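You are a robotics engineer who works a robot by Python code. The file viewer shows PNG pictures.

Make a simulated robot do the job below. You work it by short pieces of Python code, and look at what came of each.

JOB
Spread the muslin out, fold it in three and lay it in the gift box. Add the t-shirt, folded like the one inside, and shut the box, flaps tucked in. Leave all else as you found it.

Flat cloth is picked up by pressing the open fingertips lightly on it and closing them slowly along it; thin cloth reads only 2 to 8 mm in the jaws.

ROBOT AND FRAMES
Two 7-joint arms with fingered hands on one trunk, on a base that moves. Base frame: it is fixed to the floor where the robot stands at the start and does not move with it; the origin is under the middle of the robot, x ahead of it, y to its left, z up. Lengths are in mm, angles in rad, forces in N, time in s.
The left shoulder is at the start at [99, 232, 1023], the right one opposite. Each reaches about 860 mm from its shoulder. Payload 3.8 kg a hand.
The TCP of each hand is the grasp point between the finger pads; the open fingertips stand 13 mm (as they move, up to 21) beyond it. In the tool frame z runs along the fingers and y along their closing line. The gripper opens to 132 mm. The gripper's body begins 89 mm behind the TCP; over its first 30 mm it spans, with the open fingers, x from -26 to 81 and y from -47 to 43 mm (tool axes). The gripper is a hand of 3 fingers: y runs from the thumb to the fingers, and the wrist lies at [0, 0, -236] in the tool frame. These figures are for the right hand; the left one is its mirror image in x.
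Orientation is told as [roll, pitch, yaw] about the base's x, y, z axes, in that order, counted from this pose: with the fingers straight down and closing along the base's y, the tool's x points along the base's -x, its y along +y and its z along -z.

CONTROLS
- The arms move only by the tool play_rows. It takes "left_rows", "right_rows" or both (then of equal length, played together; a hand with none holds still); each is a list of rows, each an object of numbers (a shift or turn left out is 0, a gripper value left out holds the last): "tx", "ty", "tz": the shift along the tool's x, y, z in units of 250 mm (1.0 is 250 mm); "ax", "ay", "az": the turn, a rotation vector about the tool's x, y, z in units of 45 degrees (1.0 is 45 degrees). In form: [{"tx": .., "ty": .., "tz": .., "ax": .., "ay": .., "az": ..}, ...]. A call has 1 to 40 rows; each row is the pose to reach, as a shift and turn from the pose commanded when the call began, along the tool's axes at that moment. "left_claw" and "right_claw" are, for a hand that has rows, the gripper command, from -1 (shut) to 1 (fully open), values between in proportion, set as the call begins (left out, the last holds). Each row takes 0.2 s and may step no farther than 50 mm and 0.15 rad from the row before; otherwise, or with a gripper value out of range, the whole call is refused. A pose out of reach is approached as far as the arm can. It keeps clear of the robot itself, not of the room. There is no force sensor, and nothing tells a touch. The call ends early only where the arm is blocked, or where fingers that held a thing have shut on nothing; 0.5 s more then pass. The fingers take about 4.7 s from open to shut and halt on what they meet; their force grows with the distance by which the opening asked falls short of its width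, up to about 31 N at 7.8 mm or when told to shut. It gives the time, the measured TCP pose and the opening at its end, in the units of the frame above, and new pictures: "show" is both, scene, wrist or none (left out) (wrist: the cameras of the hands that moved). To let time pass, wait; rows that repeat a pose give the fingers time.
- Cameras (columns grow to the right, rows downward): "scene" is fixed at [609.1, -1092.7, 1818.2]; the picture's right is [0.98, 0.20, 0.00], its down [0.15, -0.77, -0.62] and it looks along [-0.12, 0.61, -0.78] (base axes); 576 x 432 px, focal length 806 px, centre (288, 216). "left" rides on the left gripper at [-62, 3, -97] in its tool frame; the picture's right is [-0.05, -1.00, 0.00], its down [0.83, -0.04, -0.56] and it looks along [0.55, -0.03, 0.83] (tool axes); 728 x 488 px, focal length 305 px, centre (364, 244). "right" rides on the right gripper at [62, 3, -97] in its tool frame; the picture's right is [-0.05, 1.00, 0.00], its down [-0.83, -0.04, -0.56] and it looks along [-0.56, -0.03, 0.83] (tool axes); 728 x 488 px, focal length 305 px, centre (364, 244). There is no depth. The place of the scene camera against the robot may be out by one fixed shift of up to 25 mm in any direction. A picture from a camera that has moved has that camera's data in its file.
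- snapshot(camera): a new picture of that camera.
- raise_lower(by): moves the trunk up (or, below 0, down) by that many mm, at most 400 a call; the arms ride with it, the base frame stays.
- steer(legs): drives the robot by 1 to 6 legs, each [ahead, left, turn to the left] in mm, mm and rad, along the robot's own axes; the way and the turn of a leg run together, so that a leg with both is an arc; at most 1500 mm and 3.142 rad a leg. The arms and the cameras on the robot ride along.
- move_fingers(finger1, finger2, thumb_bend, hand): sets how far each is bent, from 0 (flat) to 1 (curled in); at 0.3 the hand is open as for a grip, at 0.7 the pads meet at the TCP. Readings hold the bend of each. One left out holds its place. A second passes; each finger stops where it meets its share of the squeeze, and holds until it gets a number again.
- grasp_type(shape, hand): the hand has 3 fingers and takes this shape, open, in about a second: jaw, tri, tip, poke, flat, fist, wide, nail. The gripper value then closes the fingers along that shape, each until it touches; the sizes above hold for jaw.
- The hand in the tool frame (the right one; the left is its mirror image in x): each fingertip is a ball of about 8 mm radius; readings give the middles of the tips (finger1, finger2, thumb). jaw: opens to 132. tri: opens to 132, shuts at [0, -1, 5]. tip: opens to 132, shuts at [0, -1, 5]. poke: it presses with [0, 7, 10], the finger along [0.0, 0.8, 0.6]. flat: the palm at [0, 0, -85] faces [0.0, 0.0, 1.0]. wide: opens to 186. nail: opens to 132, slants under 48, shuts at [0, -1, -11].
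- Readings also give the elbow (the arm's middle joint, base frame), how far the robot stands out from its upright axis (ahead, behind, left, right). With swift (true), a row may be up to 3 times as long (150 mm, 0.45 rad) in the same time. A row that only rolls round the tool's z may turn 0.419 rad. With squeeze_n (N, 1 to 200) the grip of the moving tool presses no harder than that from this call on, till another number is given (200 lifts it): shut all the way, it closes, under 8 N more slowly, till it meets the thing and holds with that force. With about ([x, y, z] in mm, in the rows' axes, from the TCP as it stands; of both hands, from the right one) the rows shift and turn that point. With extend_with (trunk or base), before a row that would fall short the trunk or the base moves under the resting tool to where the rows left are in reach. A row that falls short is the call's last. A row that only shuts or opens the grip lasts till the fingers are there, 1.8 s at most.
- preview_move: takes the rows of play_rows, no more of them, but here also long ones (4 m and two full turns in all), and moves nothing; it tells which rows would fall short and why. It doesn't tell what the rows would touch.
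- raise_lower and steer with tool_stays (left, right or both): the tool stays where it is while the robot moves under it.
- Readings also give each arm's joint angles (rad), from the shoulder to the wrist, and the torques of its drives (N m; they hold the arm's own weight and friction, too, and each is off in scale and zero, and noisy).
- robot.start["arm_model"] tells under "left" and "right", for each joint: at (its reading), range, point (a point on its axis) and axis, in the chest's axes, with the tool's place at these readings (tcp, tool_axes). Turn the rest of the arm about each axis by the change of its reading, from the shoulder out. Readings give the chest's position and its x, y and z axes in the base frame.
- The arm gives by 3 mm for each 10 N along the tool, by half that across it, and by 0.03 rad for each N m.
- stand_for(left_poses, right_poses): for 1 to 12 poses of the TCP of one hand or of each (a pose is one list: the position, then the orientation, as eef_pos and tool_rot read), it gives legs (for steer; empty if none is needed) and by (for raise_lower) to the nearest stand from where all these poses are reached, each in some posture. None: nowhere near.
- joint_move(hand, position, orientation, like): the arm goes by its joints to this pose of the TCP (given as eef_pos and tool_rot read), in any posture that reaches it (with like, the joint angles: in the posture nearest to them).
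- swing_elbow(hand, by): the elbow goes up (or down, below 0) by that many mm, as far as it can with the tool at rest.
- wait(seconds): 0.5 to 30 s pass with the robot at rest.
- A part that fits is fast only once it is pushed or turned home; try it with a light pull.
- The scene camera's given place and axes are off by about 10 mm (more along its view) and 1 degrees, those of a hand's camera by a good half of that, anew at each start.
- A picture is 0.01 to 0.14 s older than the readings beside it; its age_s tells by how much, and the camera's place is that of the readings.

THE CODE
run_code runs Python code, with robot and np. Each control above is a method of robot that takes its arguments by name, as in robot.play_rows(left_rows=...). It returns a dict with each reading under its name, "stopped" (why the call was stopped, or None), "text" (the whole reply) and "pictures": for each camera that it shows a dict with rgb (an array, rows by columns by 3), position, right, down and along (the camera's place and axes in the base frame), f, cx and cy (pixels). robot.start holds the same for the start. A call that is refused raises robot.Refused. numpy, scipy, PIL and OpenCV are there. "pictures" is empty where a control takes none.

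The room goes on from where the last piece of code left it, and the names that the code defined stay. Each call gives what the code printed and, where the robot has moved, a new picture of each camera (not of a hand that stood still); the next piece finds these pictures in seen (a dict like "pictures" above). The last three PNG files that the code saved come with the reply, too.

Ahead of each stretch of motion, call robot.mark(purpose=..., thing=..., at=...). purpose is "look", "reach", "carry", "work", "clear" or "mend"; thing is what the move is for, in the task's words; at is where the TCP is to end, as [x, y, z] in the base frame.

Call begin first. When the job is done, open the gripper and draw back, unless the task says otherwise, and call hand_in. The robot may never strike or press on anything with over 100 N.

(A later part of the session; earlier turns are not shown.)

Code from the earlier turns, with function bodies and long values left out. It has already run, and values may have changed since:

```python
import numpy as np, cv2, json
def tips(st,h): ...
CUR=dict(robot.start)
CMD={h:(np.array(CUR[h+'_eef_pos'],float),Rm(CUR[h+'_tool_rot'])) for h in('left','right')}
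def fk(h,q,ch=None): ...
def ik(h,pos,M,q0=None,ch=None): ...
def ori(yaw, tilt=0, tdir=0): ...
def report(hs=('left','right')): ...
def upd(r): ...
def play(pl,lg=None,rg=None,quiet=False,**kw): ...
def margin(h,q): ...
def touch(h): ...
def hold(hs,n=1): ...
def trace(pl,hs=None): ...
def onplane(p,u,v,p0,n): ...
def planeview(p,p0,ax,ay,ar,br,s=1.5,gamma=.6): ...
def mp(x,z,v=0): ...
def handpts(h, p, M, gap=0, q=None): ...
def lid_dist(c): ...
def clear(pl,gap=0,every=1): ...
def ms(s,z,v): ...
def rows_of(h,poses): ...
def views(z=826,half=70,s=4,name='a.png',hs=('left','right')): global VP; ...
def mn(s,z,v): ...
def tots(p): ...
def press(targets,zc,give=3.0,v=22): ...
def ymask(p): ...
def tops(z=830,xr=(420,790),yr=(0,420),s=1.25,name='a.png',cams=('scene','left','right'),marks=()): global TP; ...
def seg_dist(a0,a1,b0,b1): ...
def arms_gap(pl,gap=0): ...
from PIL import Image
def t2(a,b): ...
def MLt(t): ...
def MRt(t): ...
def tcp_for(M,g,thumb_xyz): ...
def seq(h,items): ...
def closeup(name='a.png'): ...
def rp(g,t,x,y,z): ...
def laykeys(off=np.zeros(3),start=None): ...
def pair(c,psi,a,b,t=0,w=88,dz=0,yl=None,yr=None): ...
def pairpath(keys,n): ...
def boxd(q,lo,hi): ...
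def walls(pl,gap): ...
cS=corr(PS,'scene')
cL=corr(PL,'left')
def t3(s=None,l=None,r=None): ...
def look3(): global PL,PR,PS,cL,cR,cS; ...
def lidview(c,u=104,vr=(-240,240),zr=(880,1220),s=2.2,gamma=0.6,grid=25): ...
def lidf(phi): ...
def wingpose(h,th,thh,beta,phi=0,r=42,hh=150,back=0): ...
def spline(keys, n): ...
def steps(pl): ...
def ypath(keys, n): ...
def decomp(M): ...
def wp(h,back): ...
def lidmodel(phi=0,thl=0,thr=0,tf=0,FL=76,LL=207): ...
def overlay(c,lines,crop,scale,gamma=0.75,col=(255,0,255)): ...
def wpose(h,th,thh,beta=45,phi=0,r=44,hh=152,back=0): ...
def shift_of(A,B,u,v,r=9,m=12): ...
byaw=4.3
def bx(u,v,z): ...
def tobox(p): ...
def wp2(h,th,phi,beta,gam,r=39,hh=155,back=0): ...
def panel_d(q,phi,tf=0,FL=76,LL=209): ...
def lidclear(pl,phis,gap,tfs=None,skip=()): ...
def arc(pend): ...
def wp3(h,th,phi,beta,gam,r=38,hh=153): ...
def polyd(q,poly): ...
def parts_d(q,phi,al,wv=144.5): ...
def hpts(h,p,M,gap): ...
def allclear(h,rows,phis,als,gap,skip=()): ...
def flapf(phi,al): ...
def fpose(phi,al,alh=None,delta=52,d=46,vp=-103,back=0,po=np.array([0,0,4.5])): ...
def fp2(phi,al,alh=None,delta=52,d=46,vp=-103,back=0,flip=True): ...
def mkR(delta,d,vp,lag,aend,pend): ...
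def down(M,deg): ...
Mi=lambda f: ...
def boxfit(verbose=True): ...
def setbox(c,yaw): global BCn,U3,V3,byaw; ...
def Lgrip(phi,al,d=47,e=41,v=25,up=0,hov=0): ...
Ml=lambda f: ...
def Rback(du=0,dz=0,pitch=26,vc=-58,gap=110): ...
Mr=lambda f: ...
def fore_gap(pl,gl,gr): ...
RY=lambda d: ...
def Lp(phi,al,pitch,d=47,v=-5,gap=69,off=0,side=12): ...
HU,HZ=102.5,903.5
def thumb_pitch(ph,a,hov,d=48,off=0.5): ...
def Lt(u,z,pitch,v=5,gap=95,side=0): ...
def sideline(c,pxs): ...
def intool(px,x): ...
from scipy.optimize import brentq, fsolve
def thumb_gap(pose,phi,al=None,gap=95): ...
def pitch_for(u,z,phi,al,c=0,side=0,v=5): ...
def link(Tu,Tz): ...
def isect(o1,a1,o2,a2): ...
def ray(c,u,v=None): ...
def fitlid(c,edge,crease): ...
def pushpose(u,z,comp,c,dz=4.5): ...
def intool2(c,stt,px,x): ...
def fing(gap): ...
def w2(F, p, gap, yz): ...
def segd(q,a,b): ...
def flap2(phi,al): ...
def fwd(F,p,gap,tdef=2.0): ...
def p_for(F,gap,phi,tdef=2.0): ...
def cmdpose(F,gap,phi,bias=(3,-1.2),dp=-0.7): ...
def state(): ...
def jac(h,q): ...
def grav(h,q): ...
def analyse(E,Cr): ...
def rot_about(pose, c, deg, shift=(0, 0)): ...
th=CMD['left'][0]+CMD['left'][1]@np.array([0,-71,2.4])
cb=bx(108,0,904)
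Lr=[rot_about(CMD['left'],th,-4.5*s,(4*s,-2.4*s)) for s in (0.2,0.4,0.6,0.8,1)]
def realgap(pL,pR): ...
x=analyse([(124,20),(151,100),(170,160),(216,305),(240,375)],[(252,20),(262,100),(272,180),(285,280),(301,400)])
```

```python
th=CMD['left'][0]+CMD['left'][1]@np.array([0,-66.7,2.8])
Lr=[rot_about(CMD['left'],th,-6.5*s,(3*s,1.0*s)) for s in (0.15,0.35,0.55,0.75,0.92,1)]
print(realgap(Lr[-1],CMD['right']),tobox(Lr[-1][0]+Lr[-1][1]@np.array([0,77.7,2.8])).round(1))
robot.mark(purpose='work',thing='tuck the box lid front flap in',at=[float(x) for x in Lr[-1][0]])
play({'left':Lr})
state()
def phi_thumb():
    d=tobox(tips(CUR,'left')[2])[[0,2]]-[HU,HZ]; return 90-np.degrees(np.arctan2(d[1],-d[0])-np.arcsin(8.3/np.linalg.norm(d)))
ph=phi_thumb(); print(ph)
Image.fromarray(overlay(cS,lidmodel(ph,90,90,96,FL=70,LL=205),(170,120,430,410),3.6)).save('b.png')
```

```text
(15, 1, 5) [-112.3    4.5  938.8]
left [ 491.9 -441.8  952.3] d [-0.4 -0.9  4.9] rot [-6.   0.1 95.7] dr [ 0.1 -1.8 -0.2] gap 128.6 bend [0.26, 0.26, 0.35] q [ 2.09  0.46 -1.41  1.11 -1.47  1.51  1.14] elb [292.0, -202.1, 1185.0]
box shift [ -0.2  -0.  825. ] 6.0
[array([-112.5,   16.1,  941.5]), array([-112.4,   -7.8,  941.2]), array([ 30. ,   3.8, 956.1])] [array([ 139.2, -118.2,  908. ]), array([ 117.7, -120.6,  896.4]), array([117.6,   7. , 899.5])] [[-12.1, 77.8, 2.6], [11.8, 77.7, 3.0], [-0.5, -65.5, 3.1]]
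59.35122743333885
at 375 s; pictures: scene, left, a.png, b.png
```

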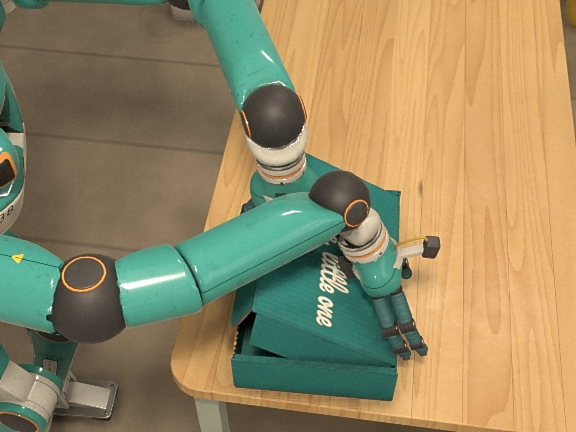

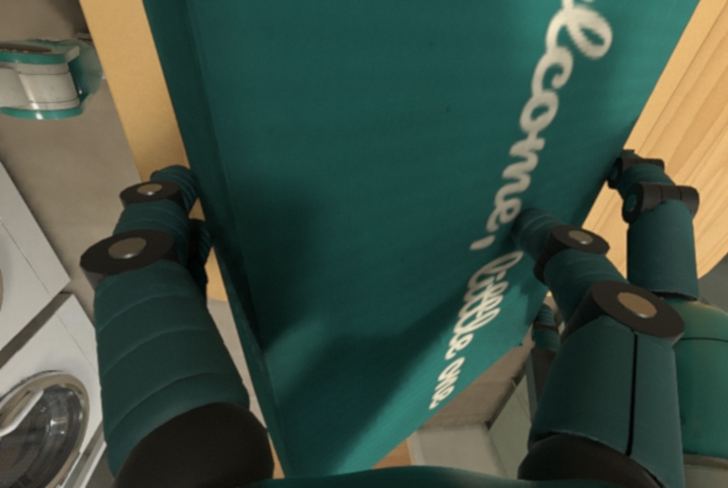

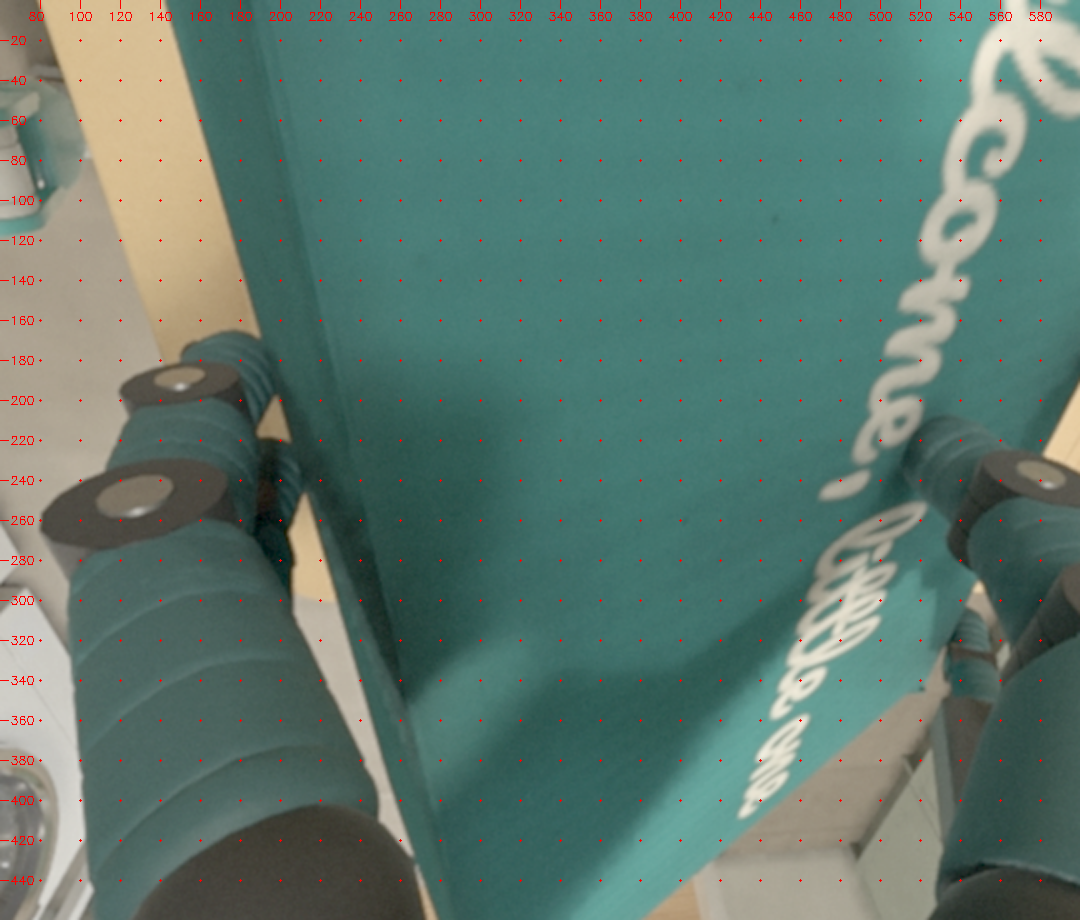

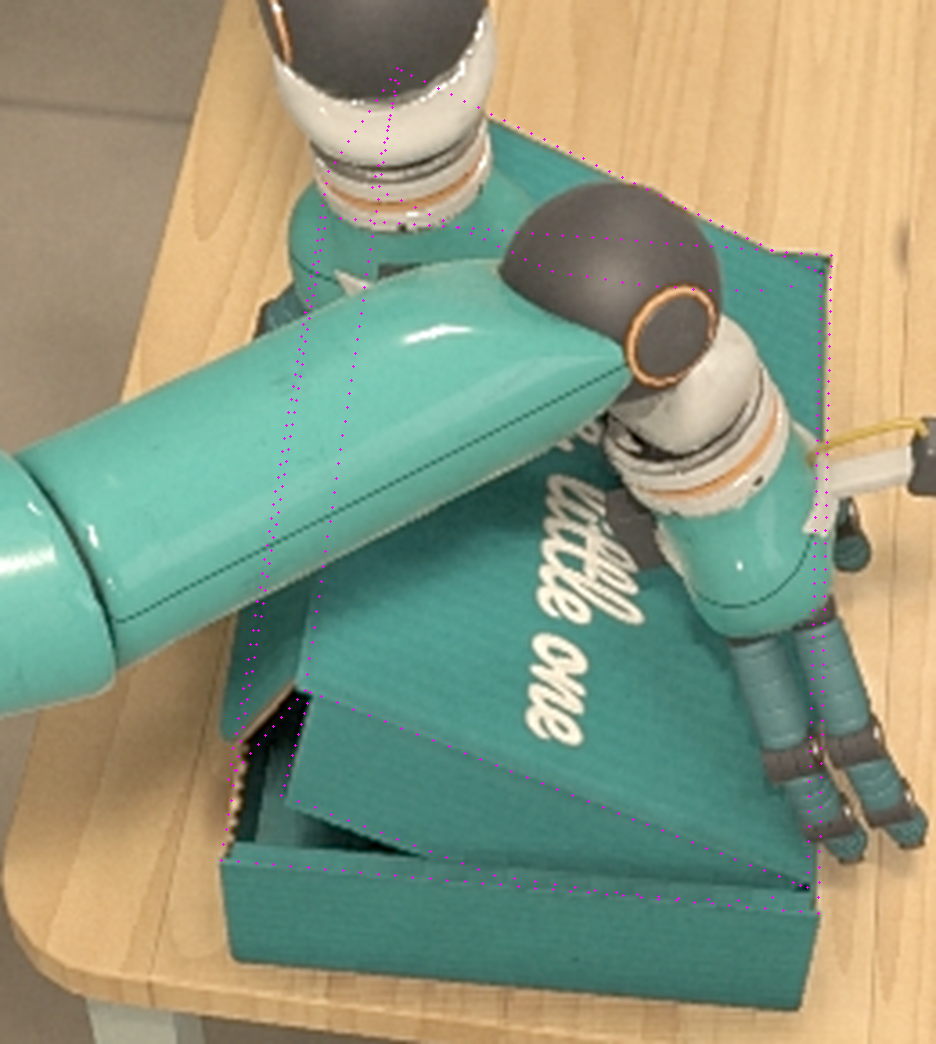

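```python
robot.mark(purpose='work',thing='tuck the box lid front flap in',at=[float(x) for x in CMD['left'][0]])
r=upd(robot.move_fingers(finger1=0.40,finger2=0.40,hand='left')); print(r.get('stopped')); report(['left'])
state()
ph=phi_thumb(); print(ph)
Image.fromarray(overlay(cS,lidmodel(ph,90,90,108,FL=70,LL=205),(170,120,430,410),3.6)).save('b.png')
```

```text
None
left [ 492.5 -441.2  950.5] d [ 0.2 -0.3  3.1] rot [-5.4  0.  95.6] dr [ 0.1 -1.1 -0.3] gap 123.5 bend [0.29, 0.29, 0.35] q [ 2.09  0.46 -1.41  1.1  -1.46  1.52  1.13] elb [293.0, -203.1, 1184.0]
box shift [ -0.2   0.1 825. ] 5.95
[array([-109.5,   17.2,  940.1]), array([-108.8,   -7.6,  940. ]), array([ 27.5,   3.6, 952. ])] [array([ 139.9, -118.1,  907.7]), array([ 117.2, -120.9,  896.3]), array([117.9,   7. , 899.2])] [[-12.8, 75.7, 3.3], [12.0, 74.9, 3.5], [0.0, -61.9, 4.3]]
62.4271604907787
at 376 s; pictures: scene, left, a.png, b.png
```

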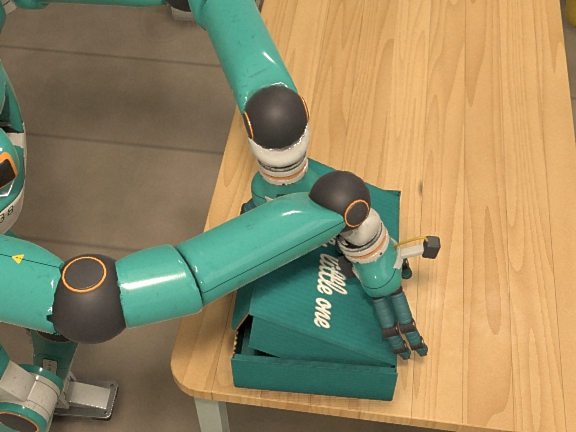

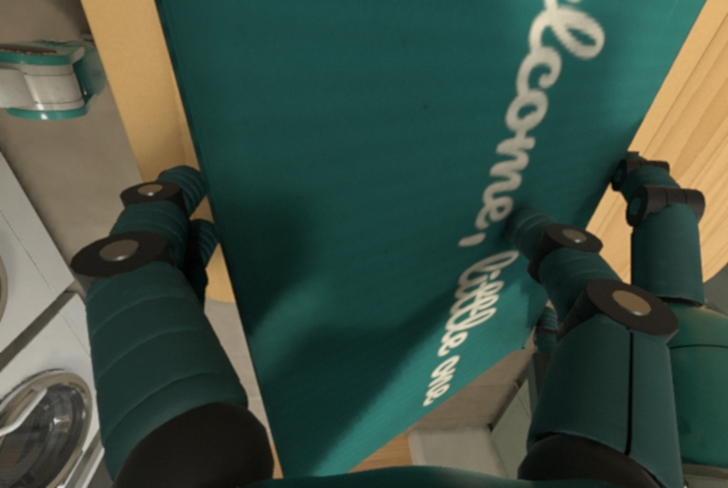

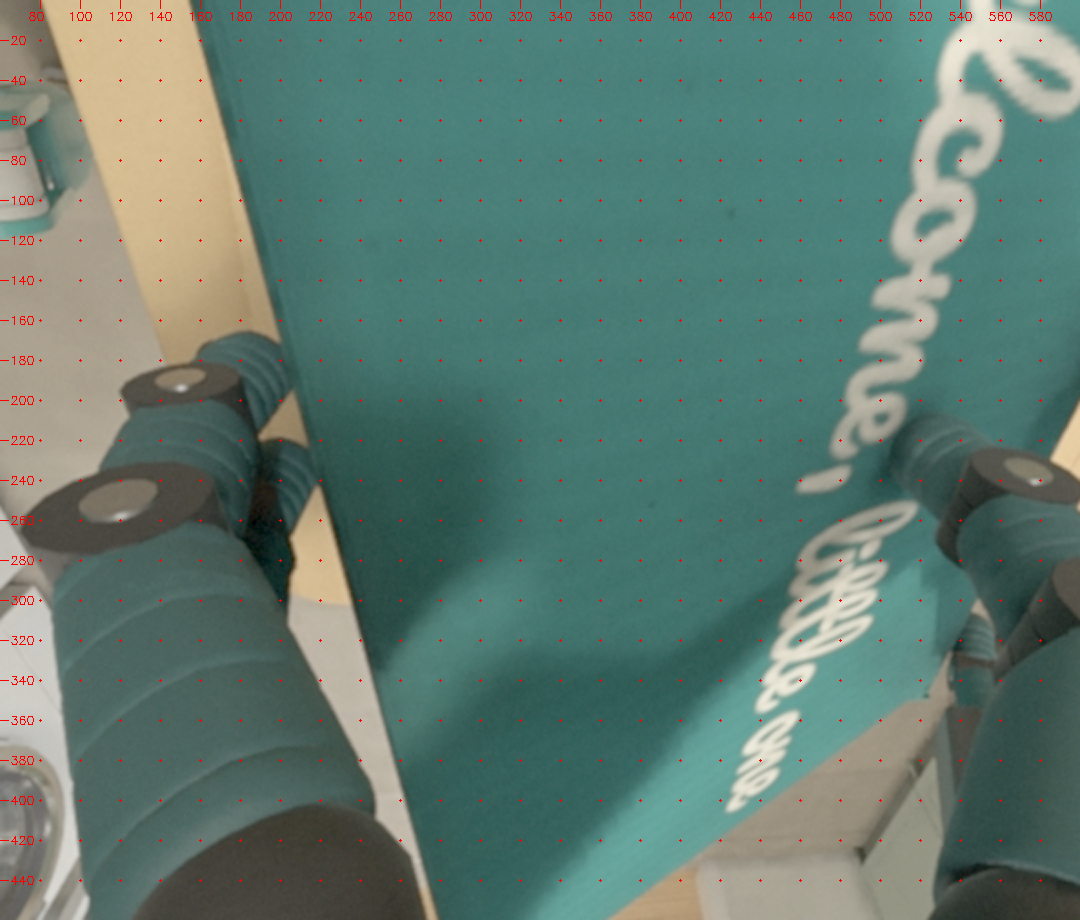

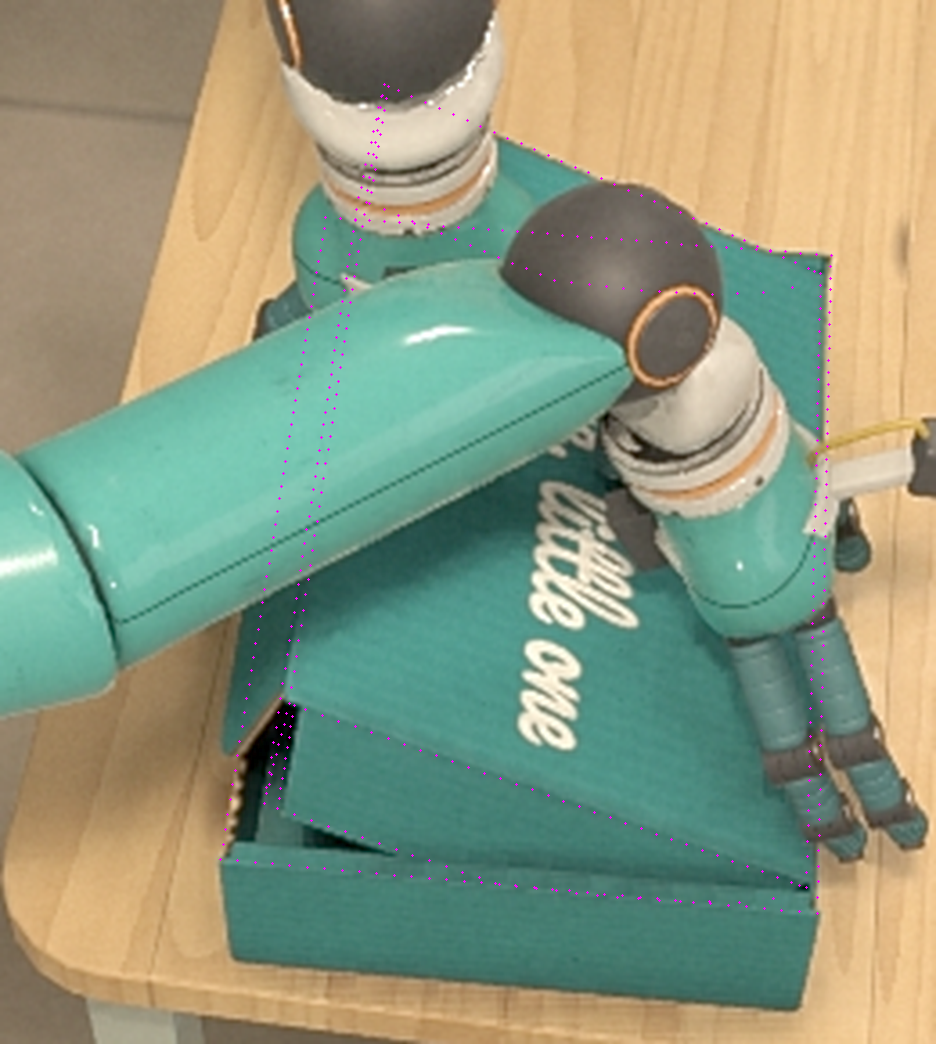

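```python
hg=bx(HU,0,HZ)
Lr=[rot_about(CMD['left'],hg,3.0*s) for s in np.linspace(0,1,8)[1:]]
robot.mark(purpose='work',thing='tuck the box lid front flap in',at=[float(x) for x in Lr[-1][0]])
play({'left':Lr})
state()
ph=phi_thumb(); print(ph)
Image.fromarray(overlay(cS,lidmodel(ph,90,90,102,FL=70,LL=205),(170,120,430,410),3.6)).save('b.png')
```

```text
left [ 489.4 -441.9  942.9] d [-0.9 -0.7  2.8] rot [-7.8  0.1 95.7] dr [-0.  -0.6 -0.2] gap 123.3 bend [0.29, 0.29, 0.35] q [ 2.08  0.48 -1.43  1.18 -1.5   1.48  1.19] elb [293.1, -195.0, 1183.0]
box shift [ -0.2  -0.2 825. ] 6.03
[array([-112. ,   17. ,  929.3]), array([-111.3,   -7.8,  929.3]), array([ 24.4,   3.5, 947. ])] [array([ 139.6, -118. ,  908. ]), array([ 117. , -120.6,  896.6]), array([117.8,   7.2, 899.5])] [[-12.8, 75.7, 3.3], [12.0, 74.9, 3.5], [0.0, -61.9, 4.3]]
66.18917319190493
at 378 s; pictures: scene, left, a.png, b.png
```

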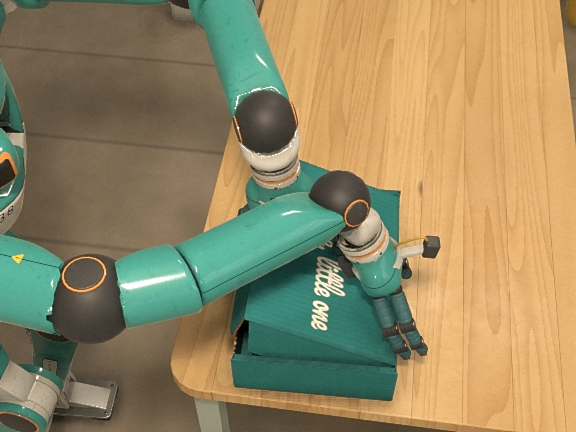

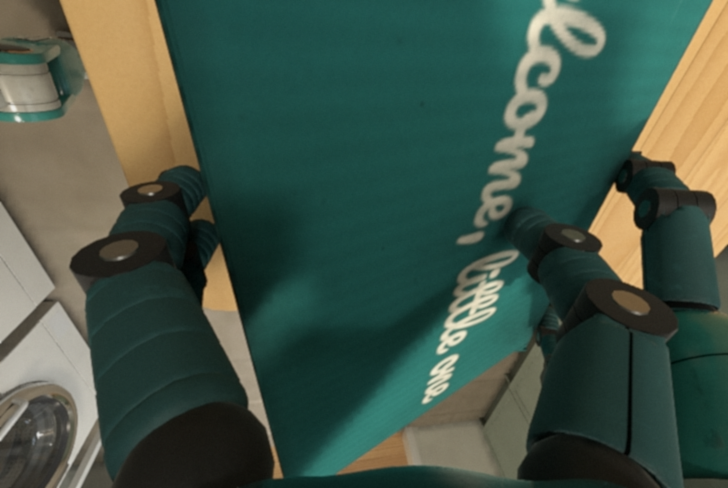

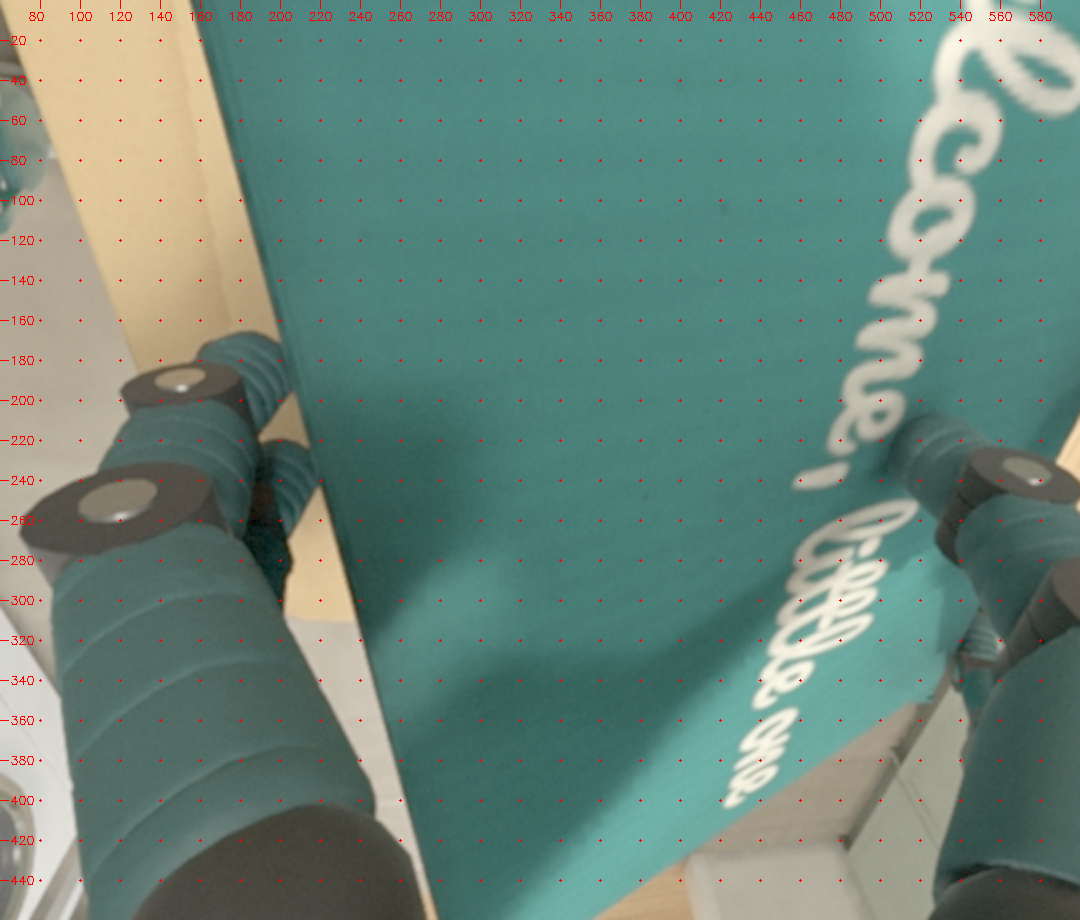

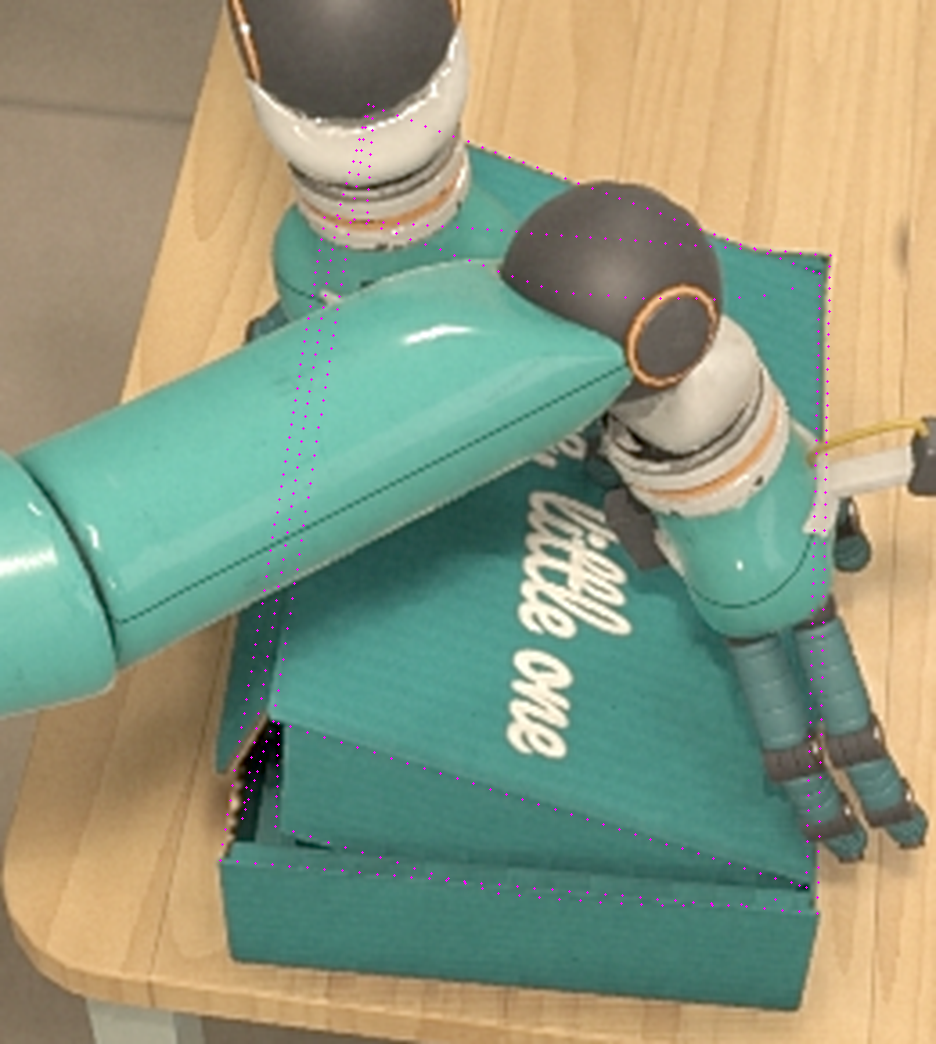

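```python
FT=np.array([0,75.3,3.4])
def Lf(u,z,p,v=4.5):
    M=ori(byaw+90,p,byaw); return bx(u,v,z)-M@FT,M
F0=tobox(CMD['left'][0]+CMD['left'][1]@FT); p0=decomp(CMD['left'][1])[1]; print(F0,p0)
Lr=[Lf(F0[0]+(-98.5-F0[0])*s,F0[2]+(924.5-F0[2])*s,p0+(18-p0)*s) for s in (0.15,0.35,0.55,0.75,0.92,1)]
steps({'left':Lr})
robot.mark(purpose='work',thing='tuck the box lid front flap in',at=[float(x) for x in Lr[-1][0]])
play({'left':Lr})
state()
ph=phi_thumb(); print(ph)
Image.fromarray(overlay(cS,lidmodel(66.5,90,90,107,FL=70,LL=205),(170,120,430,410),3.6)).save('b.png')
```

```text
[-110.84833006    4.60621245  927.26990881] 7.231942879375143
left max step 2.9 0.038
left [ 496.6 -440.7  950.9] d [-2.2 -0.5 -0.1] rot [-17.6   0.1  95.9] dr [-0.2  0.4 -0.1] gap 114.1 bend [0.31, 0.31, 0.36] q [ 2.11  0.53 -1.47  1.35 -1.64  1.4   1.34] elb [291.1, -181.2, 1195.9]
box shift [  0.   0. 825.] 6.03
[array([-99.5,  15.8, 925.7]), array([-98.9,  -7.3, 925.6]), array([ 25.2,   4.3, 962. ])] [array([ 139.9, -118.1,  907.8]), array([ 117.4, -120. ,  897.3]), array([118.1,   7.1, 899.3])] [[-11.5, 73.7, 3.0], [11.6, 73.1, 3.4], [-0.1, -56.2, 6.2]]
57.797185936955984
at 379 s; pictures: scene, left, a.png, b.png
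```

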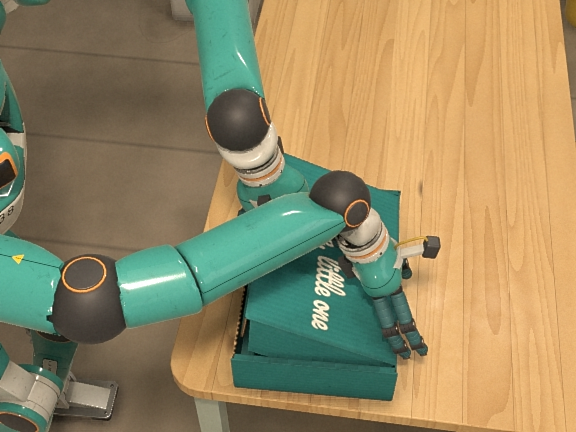

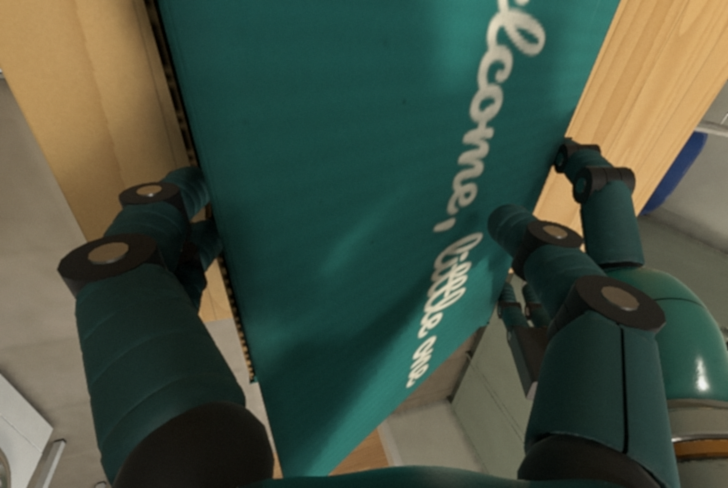

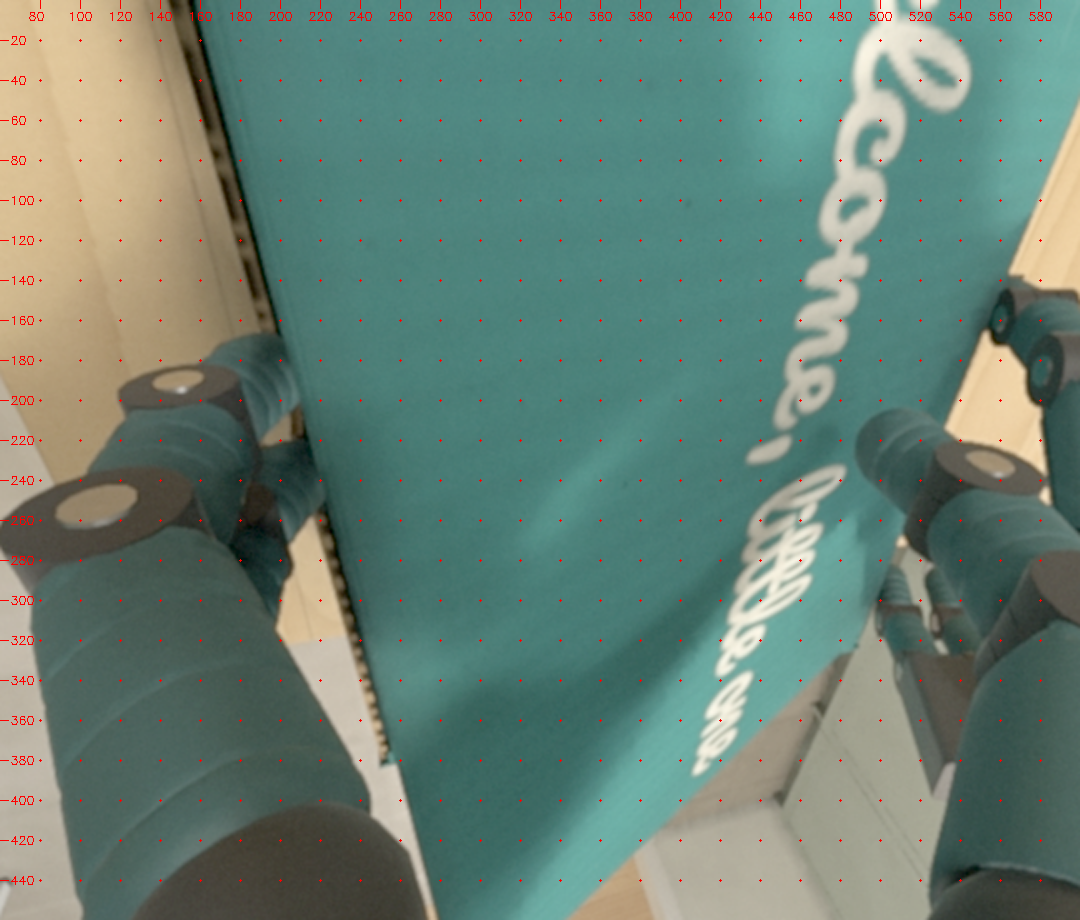

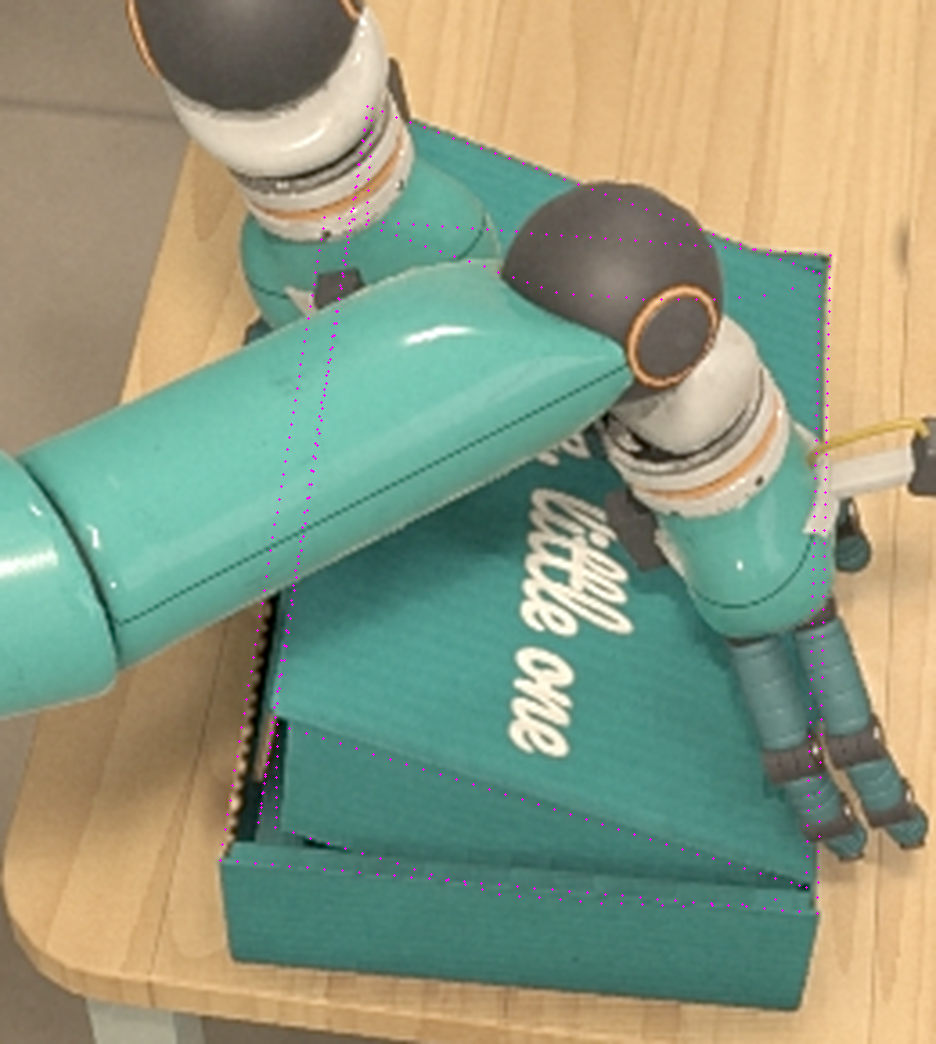

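```python
robot.mark(purpose='work',thing='press the box lid down, flap inside',at=[float(x) for x in Lf(-103,914,14)[0]])
r=upd(robot.move_fingers(thumb_bend=0.55,hand='left')); print(r.get('stopped')); report(['left'])
state()
ph=phi_thumb(); print(ph)
Image.fromarray(overlay(cS,lidmodel(66,90,90,107,FL=70,LL=205),(170,120,430,410),3.6)).save('b.png')
```

```text
None
left [ 498.4 -440.3  951.5] d [-0.4 -0.1  0.5] rot [-18.1   0.2  96. ] dr [-0.2 -0.1 -0.1] gap 89.0 bend [0.33, 0.33, 0.53] q [ 2.11  0.53 -1.47  1.35 -1.65  1.4   1.34] elb [289.9, -180.9, 1195.9]
box shift [ -1.7   0.6 825. ] 6.2
[array([-93.2,  15.7, 929.1]), array([-92.7,  -8.1, 928.7]), array([  6. ,   4.4, 959.3])] [array([ 140.7, -118.5,  907.5]), array([ 118.8, -122. ,  896.2]), array([118.5,   7.4, 898.5])] [[-11.5, 70.2, 0.6], [12.3, 69.8, 1.2], [-0.5, -33.5, 2.7]]
64.21956195618586
at 381 s; pictures: scene, left, a.png, b.png
```

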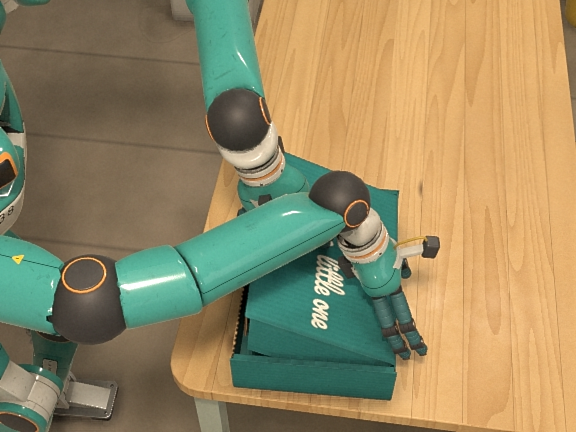

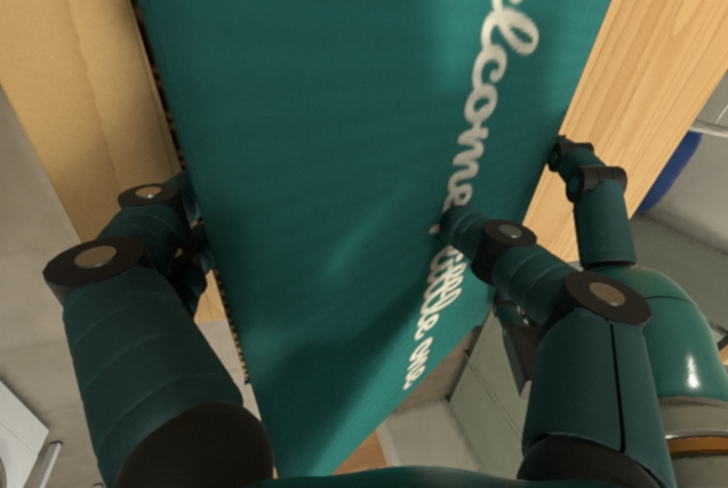

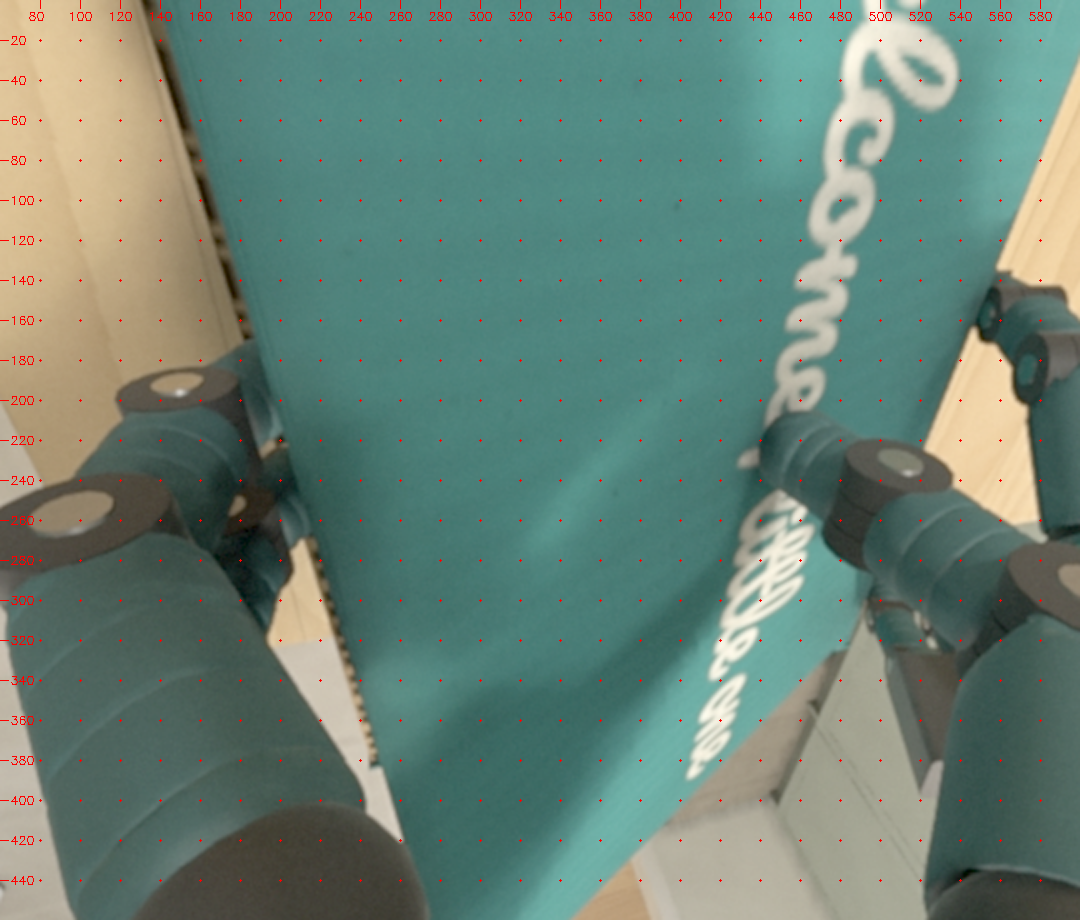

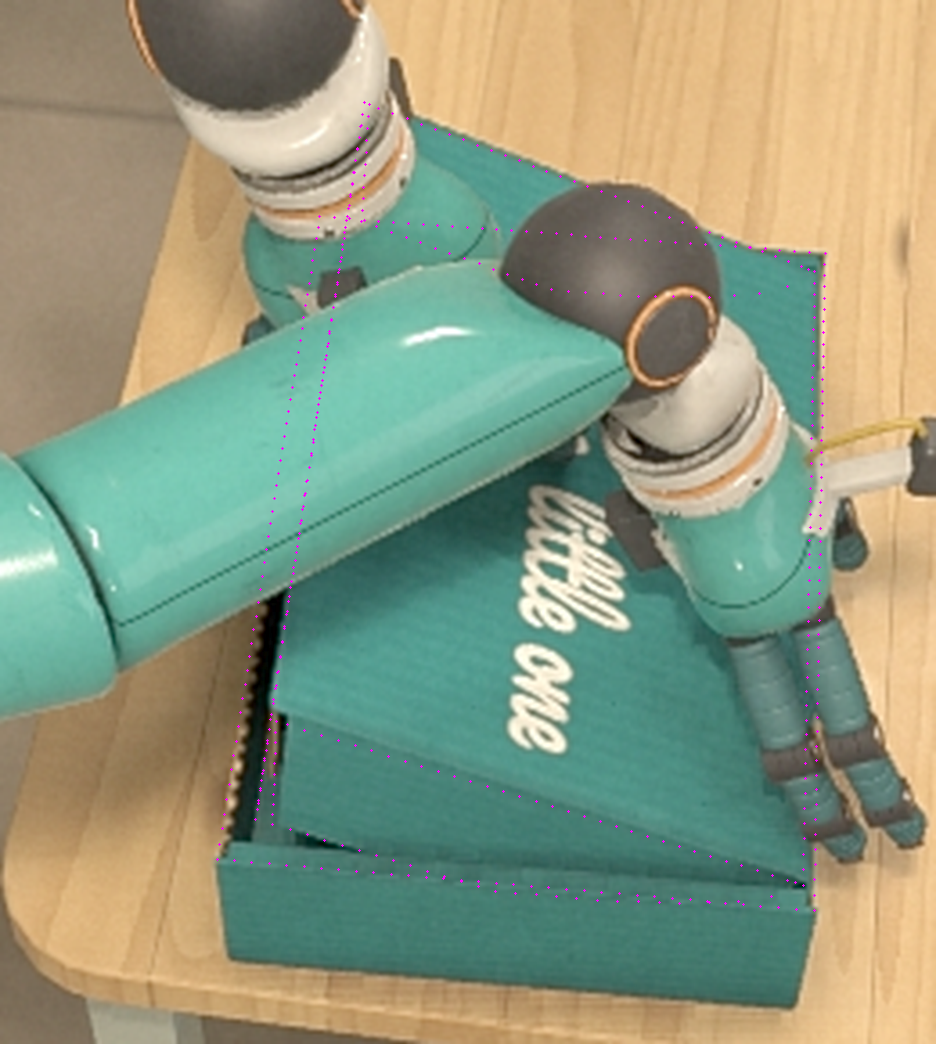

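```python
FT=np.array([0,70,1.0]); TT=np.array([0,-33.5,2.7])
def p_thumb(u,z,phi,pre=0):
    def g(p):
        ps=Lf(u,z,p); t=ps[0]+ps[1]@TT; return -(t-bx(HU,0,HZ))@lidf(phi)[1]-8.3+pre
    return brentq(g,-10,40)
print(tobox(CMD['left'][0]+CMD['left'][1]@FT),decomp(CMD['left'][1])[1])
Lr=[]
for u,z,phi,pre in [(-94,925.5,65.5,1),(-95.5,921,67,2),(-97,917,68.6,3),(-98.5,914.8,70.3,4),(-100,914.3,72,4.5),(-101.5,914.3,73.7,5),(-103,914.3,75.4,5),(-104.5,914.3,77,5)]:
    p=p_thumb(u,z,phi,pre); Lr.append(Lf(u,z,p)); print(u,z,phi,round(p,1))
print(realgap(Lr[-1],CMD['right']))
robot.mark(purpose='work',thing='press the box lid down, flap inside',at=[float(x) for x in Lr[-1][0]])
play({'left':Lr})
state()
ph=phi_thumb(); print(ph)
Image.fromarray(overlay(cS,lidmodel(ph,90,90,102,FL=70,LL=205),(170,120,430,410),3.6)).save('b.png')
```

```text
[-92.53181871   4.20871956 928.42032571] 17.999999999999986
-94 925.5 65.5 18.1
-95.5 921 67 18.7
-97 917 68.6 18.8
-98.5 914.8 70.3 17.6
-100 914.3 72 15.8
-101.5 914.3 73.7 13.6
-103 914.3 75.4 11.9
-104.5 914.3 77 10.3
(29, 3, 6)
left [ 486.7 -442.3  929.8] d [-2.6 -1.5  2. ] rot [-10.9   0.   96.2] dr [ 0.1 -0.7 -0. ] gap 98.2 bend [0.34, 0.35, 0.4] q [ 2.06  0.49 -1.45  1.26 -1.56  1.43  1.27] elb [293.0, -188.9, 1179.9]
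box shift [  0.1  -0.1 825. ] 6.31
[array([-105.1,   15.5,  916.7]), array([-104.8,   -8. ,  916.6]), array([  6.8,   3.3, 931.4])] [array([ 140.3, -118.3,  907.7]), array([ 118.4, -121.7,  896.3]), array([118.7,   6.3, 897.3])] [[-11.9, 67.8, 0.2], [11.6, 67.5, 0.4], [0.1, -44.9, 7.1]]
78.54679558633838
at 383 s; pictures: scene, left, a.png, b.png
```

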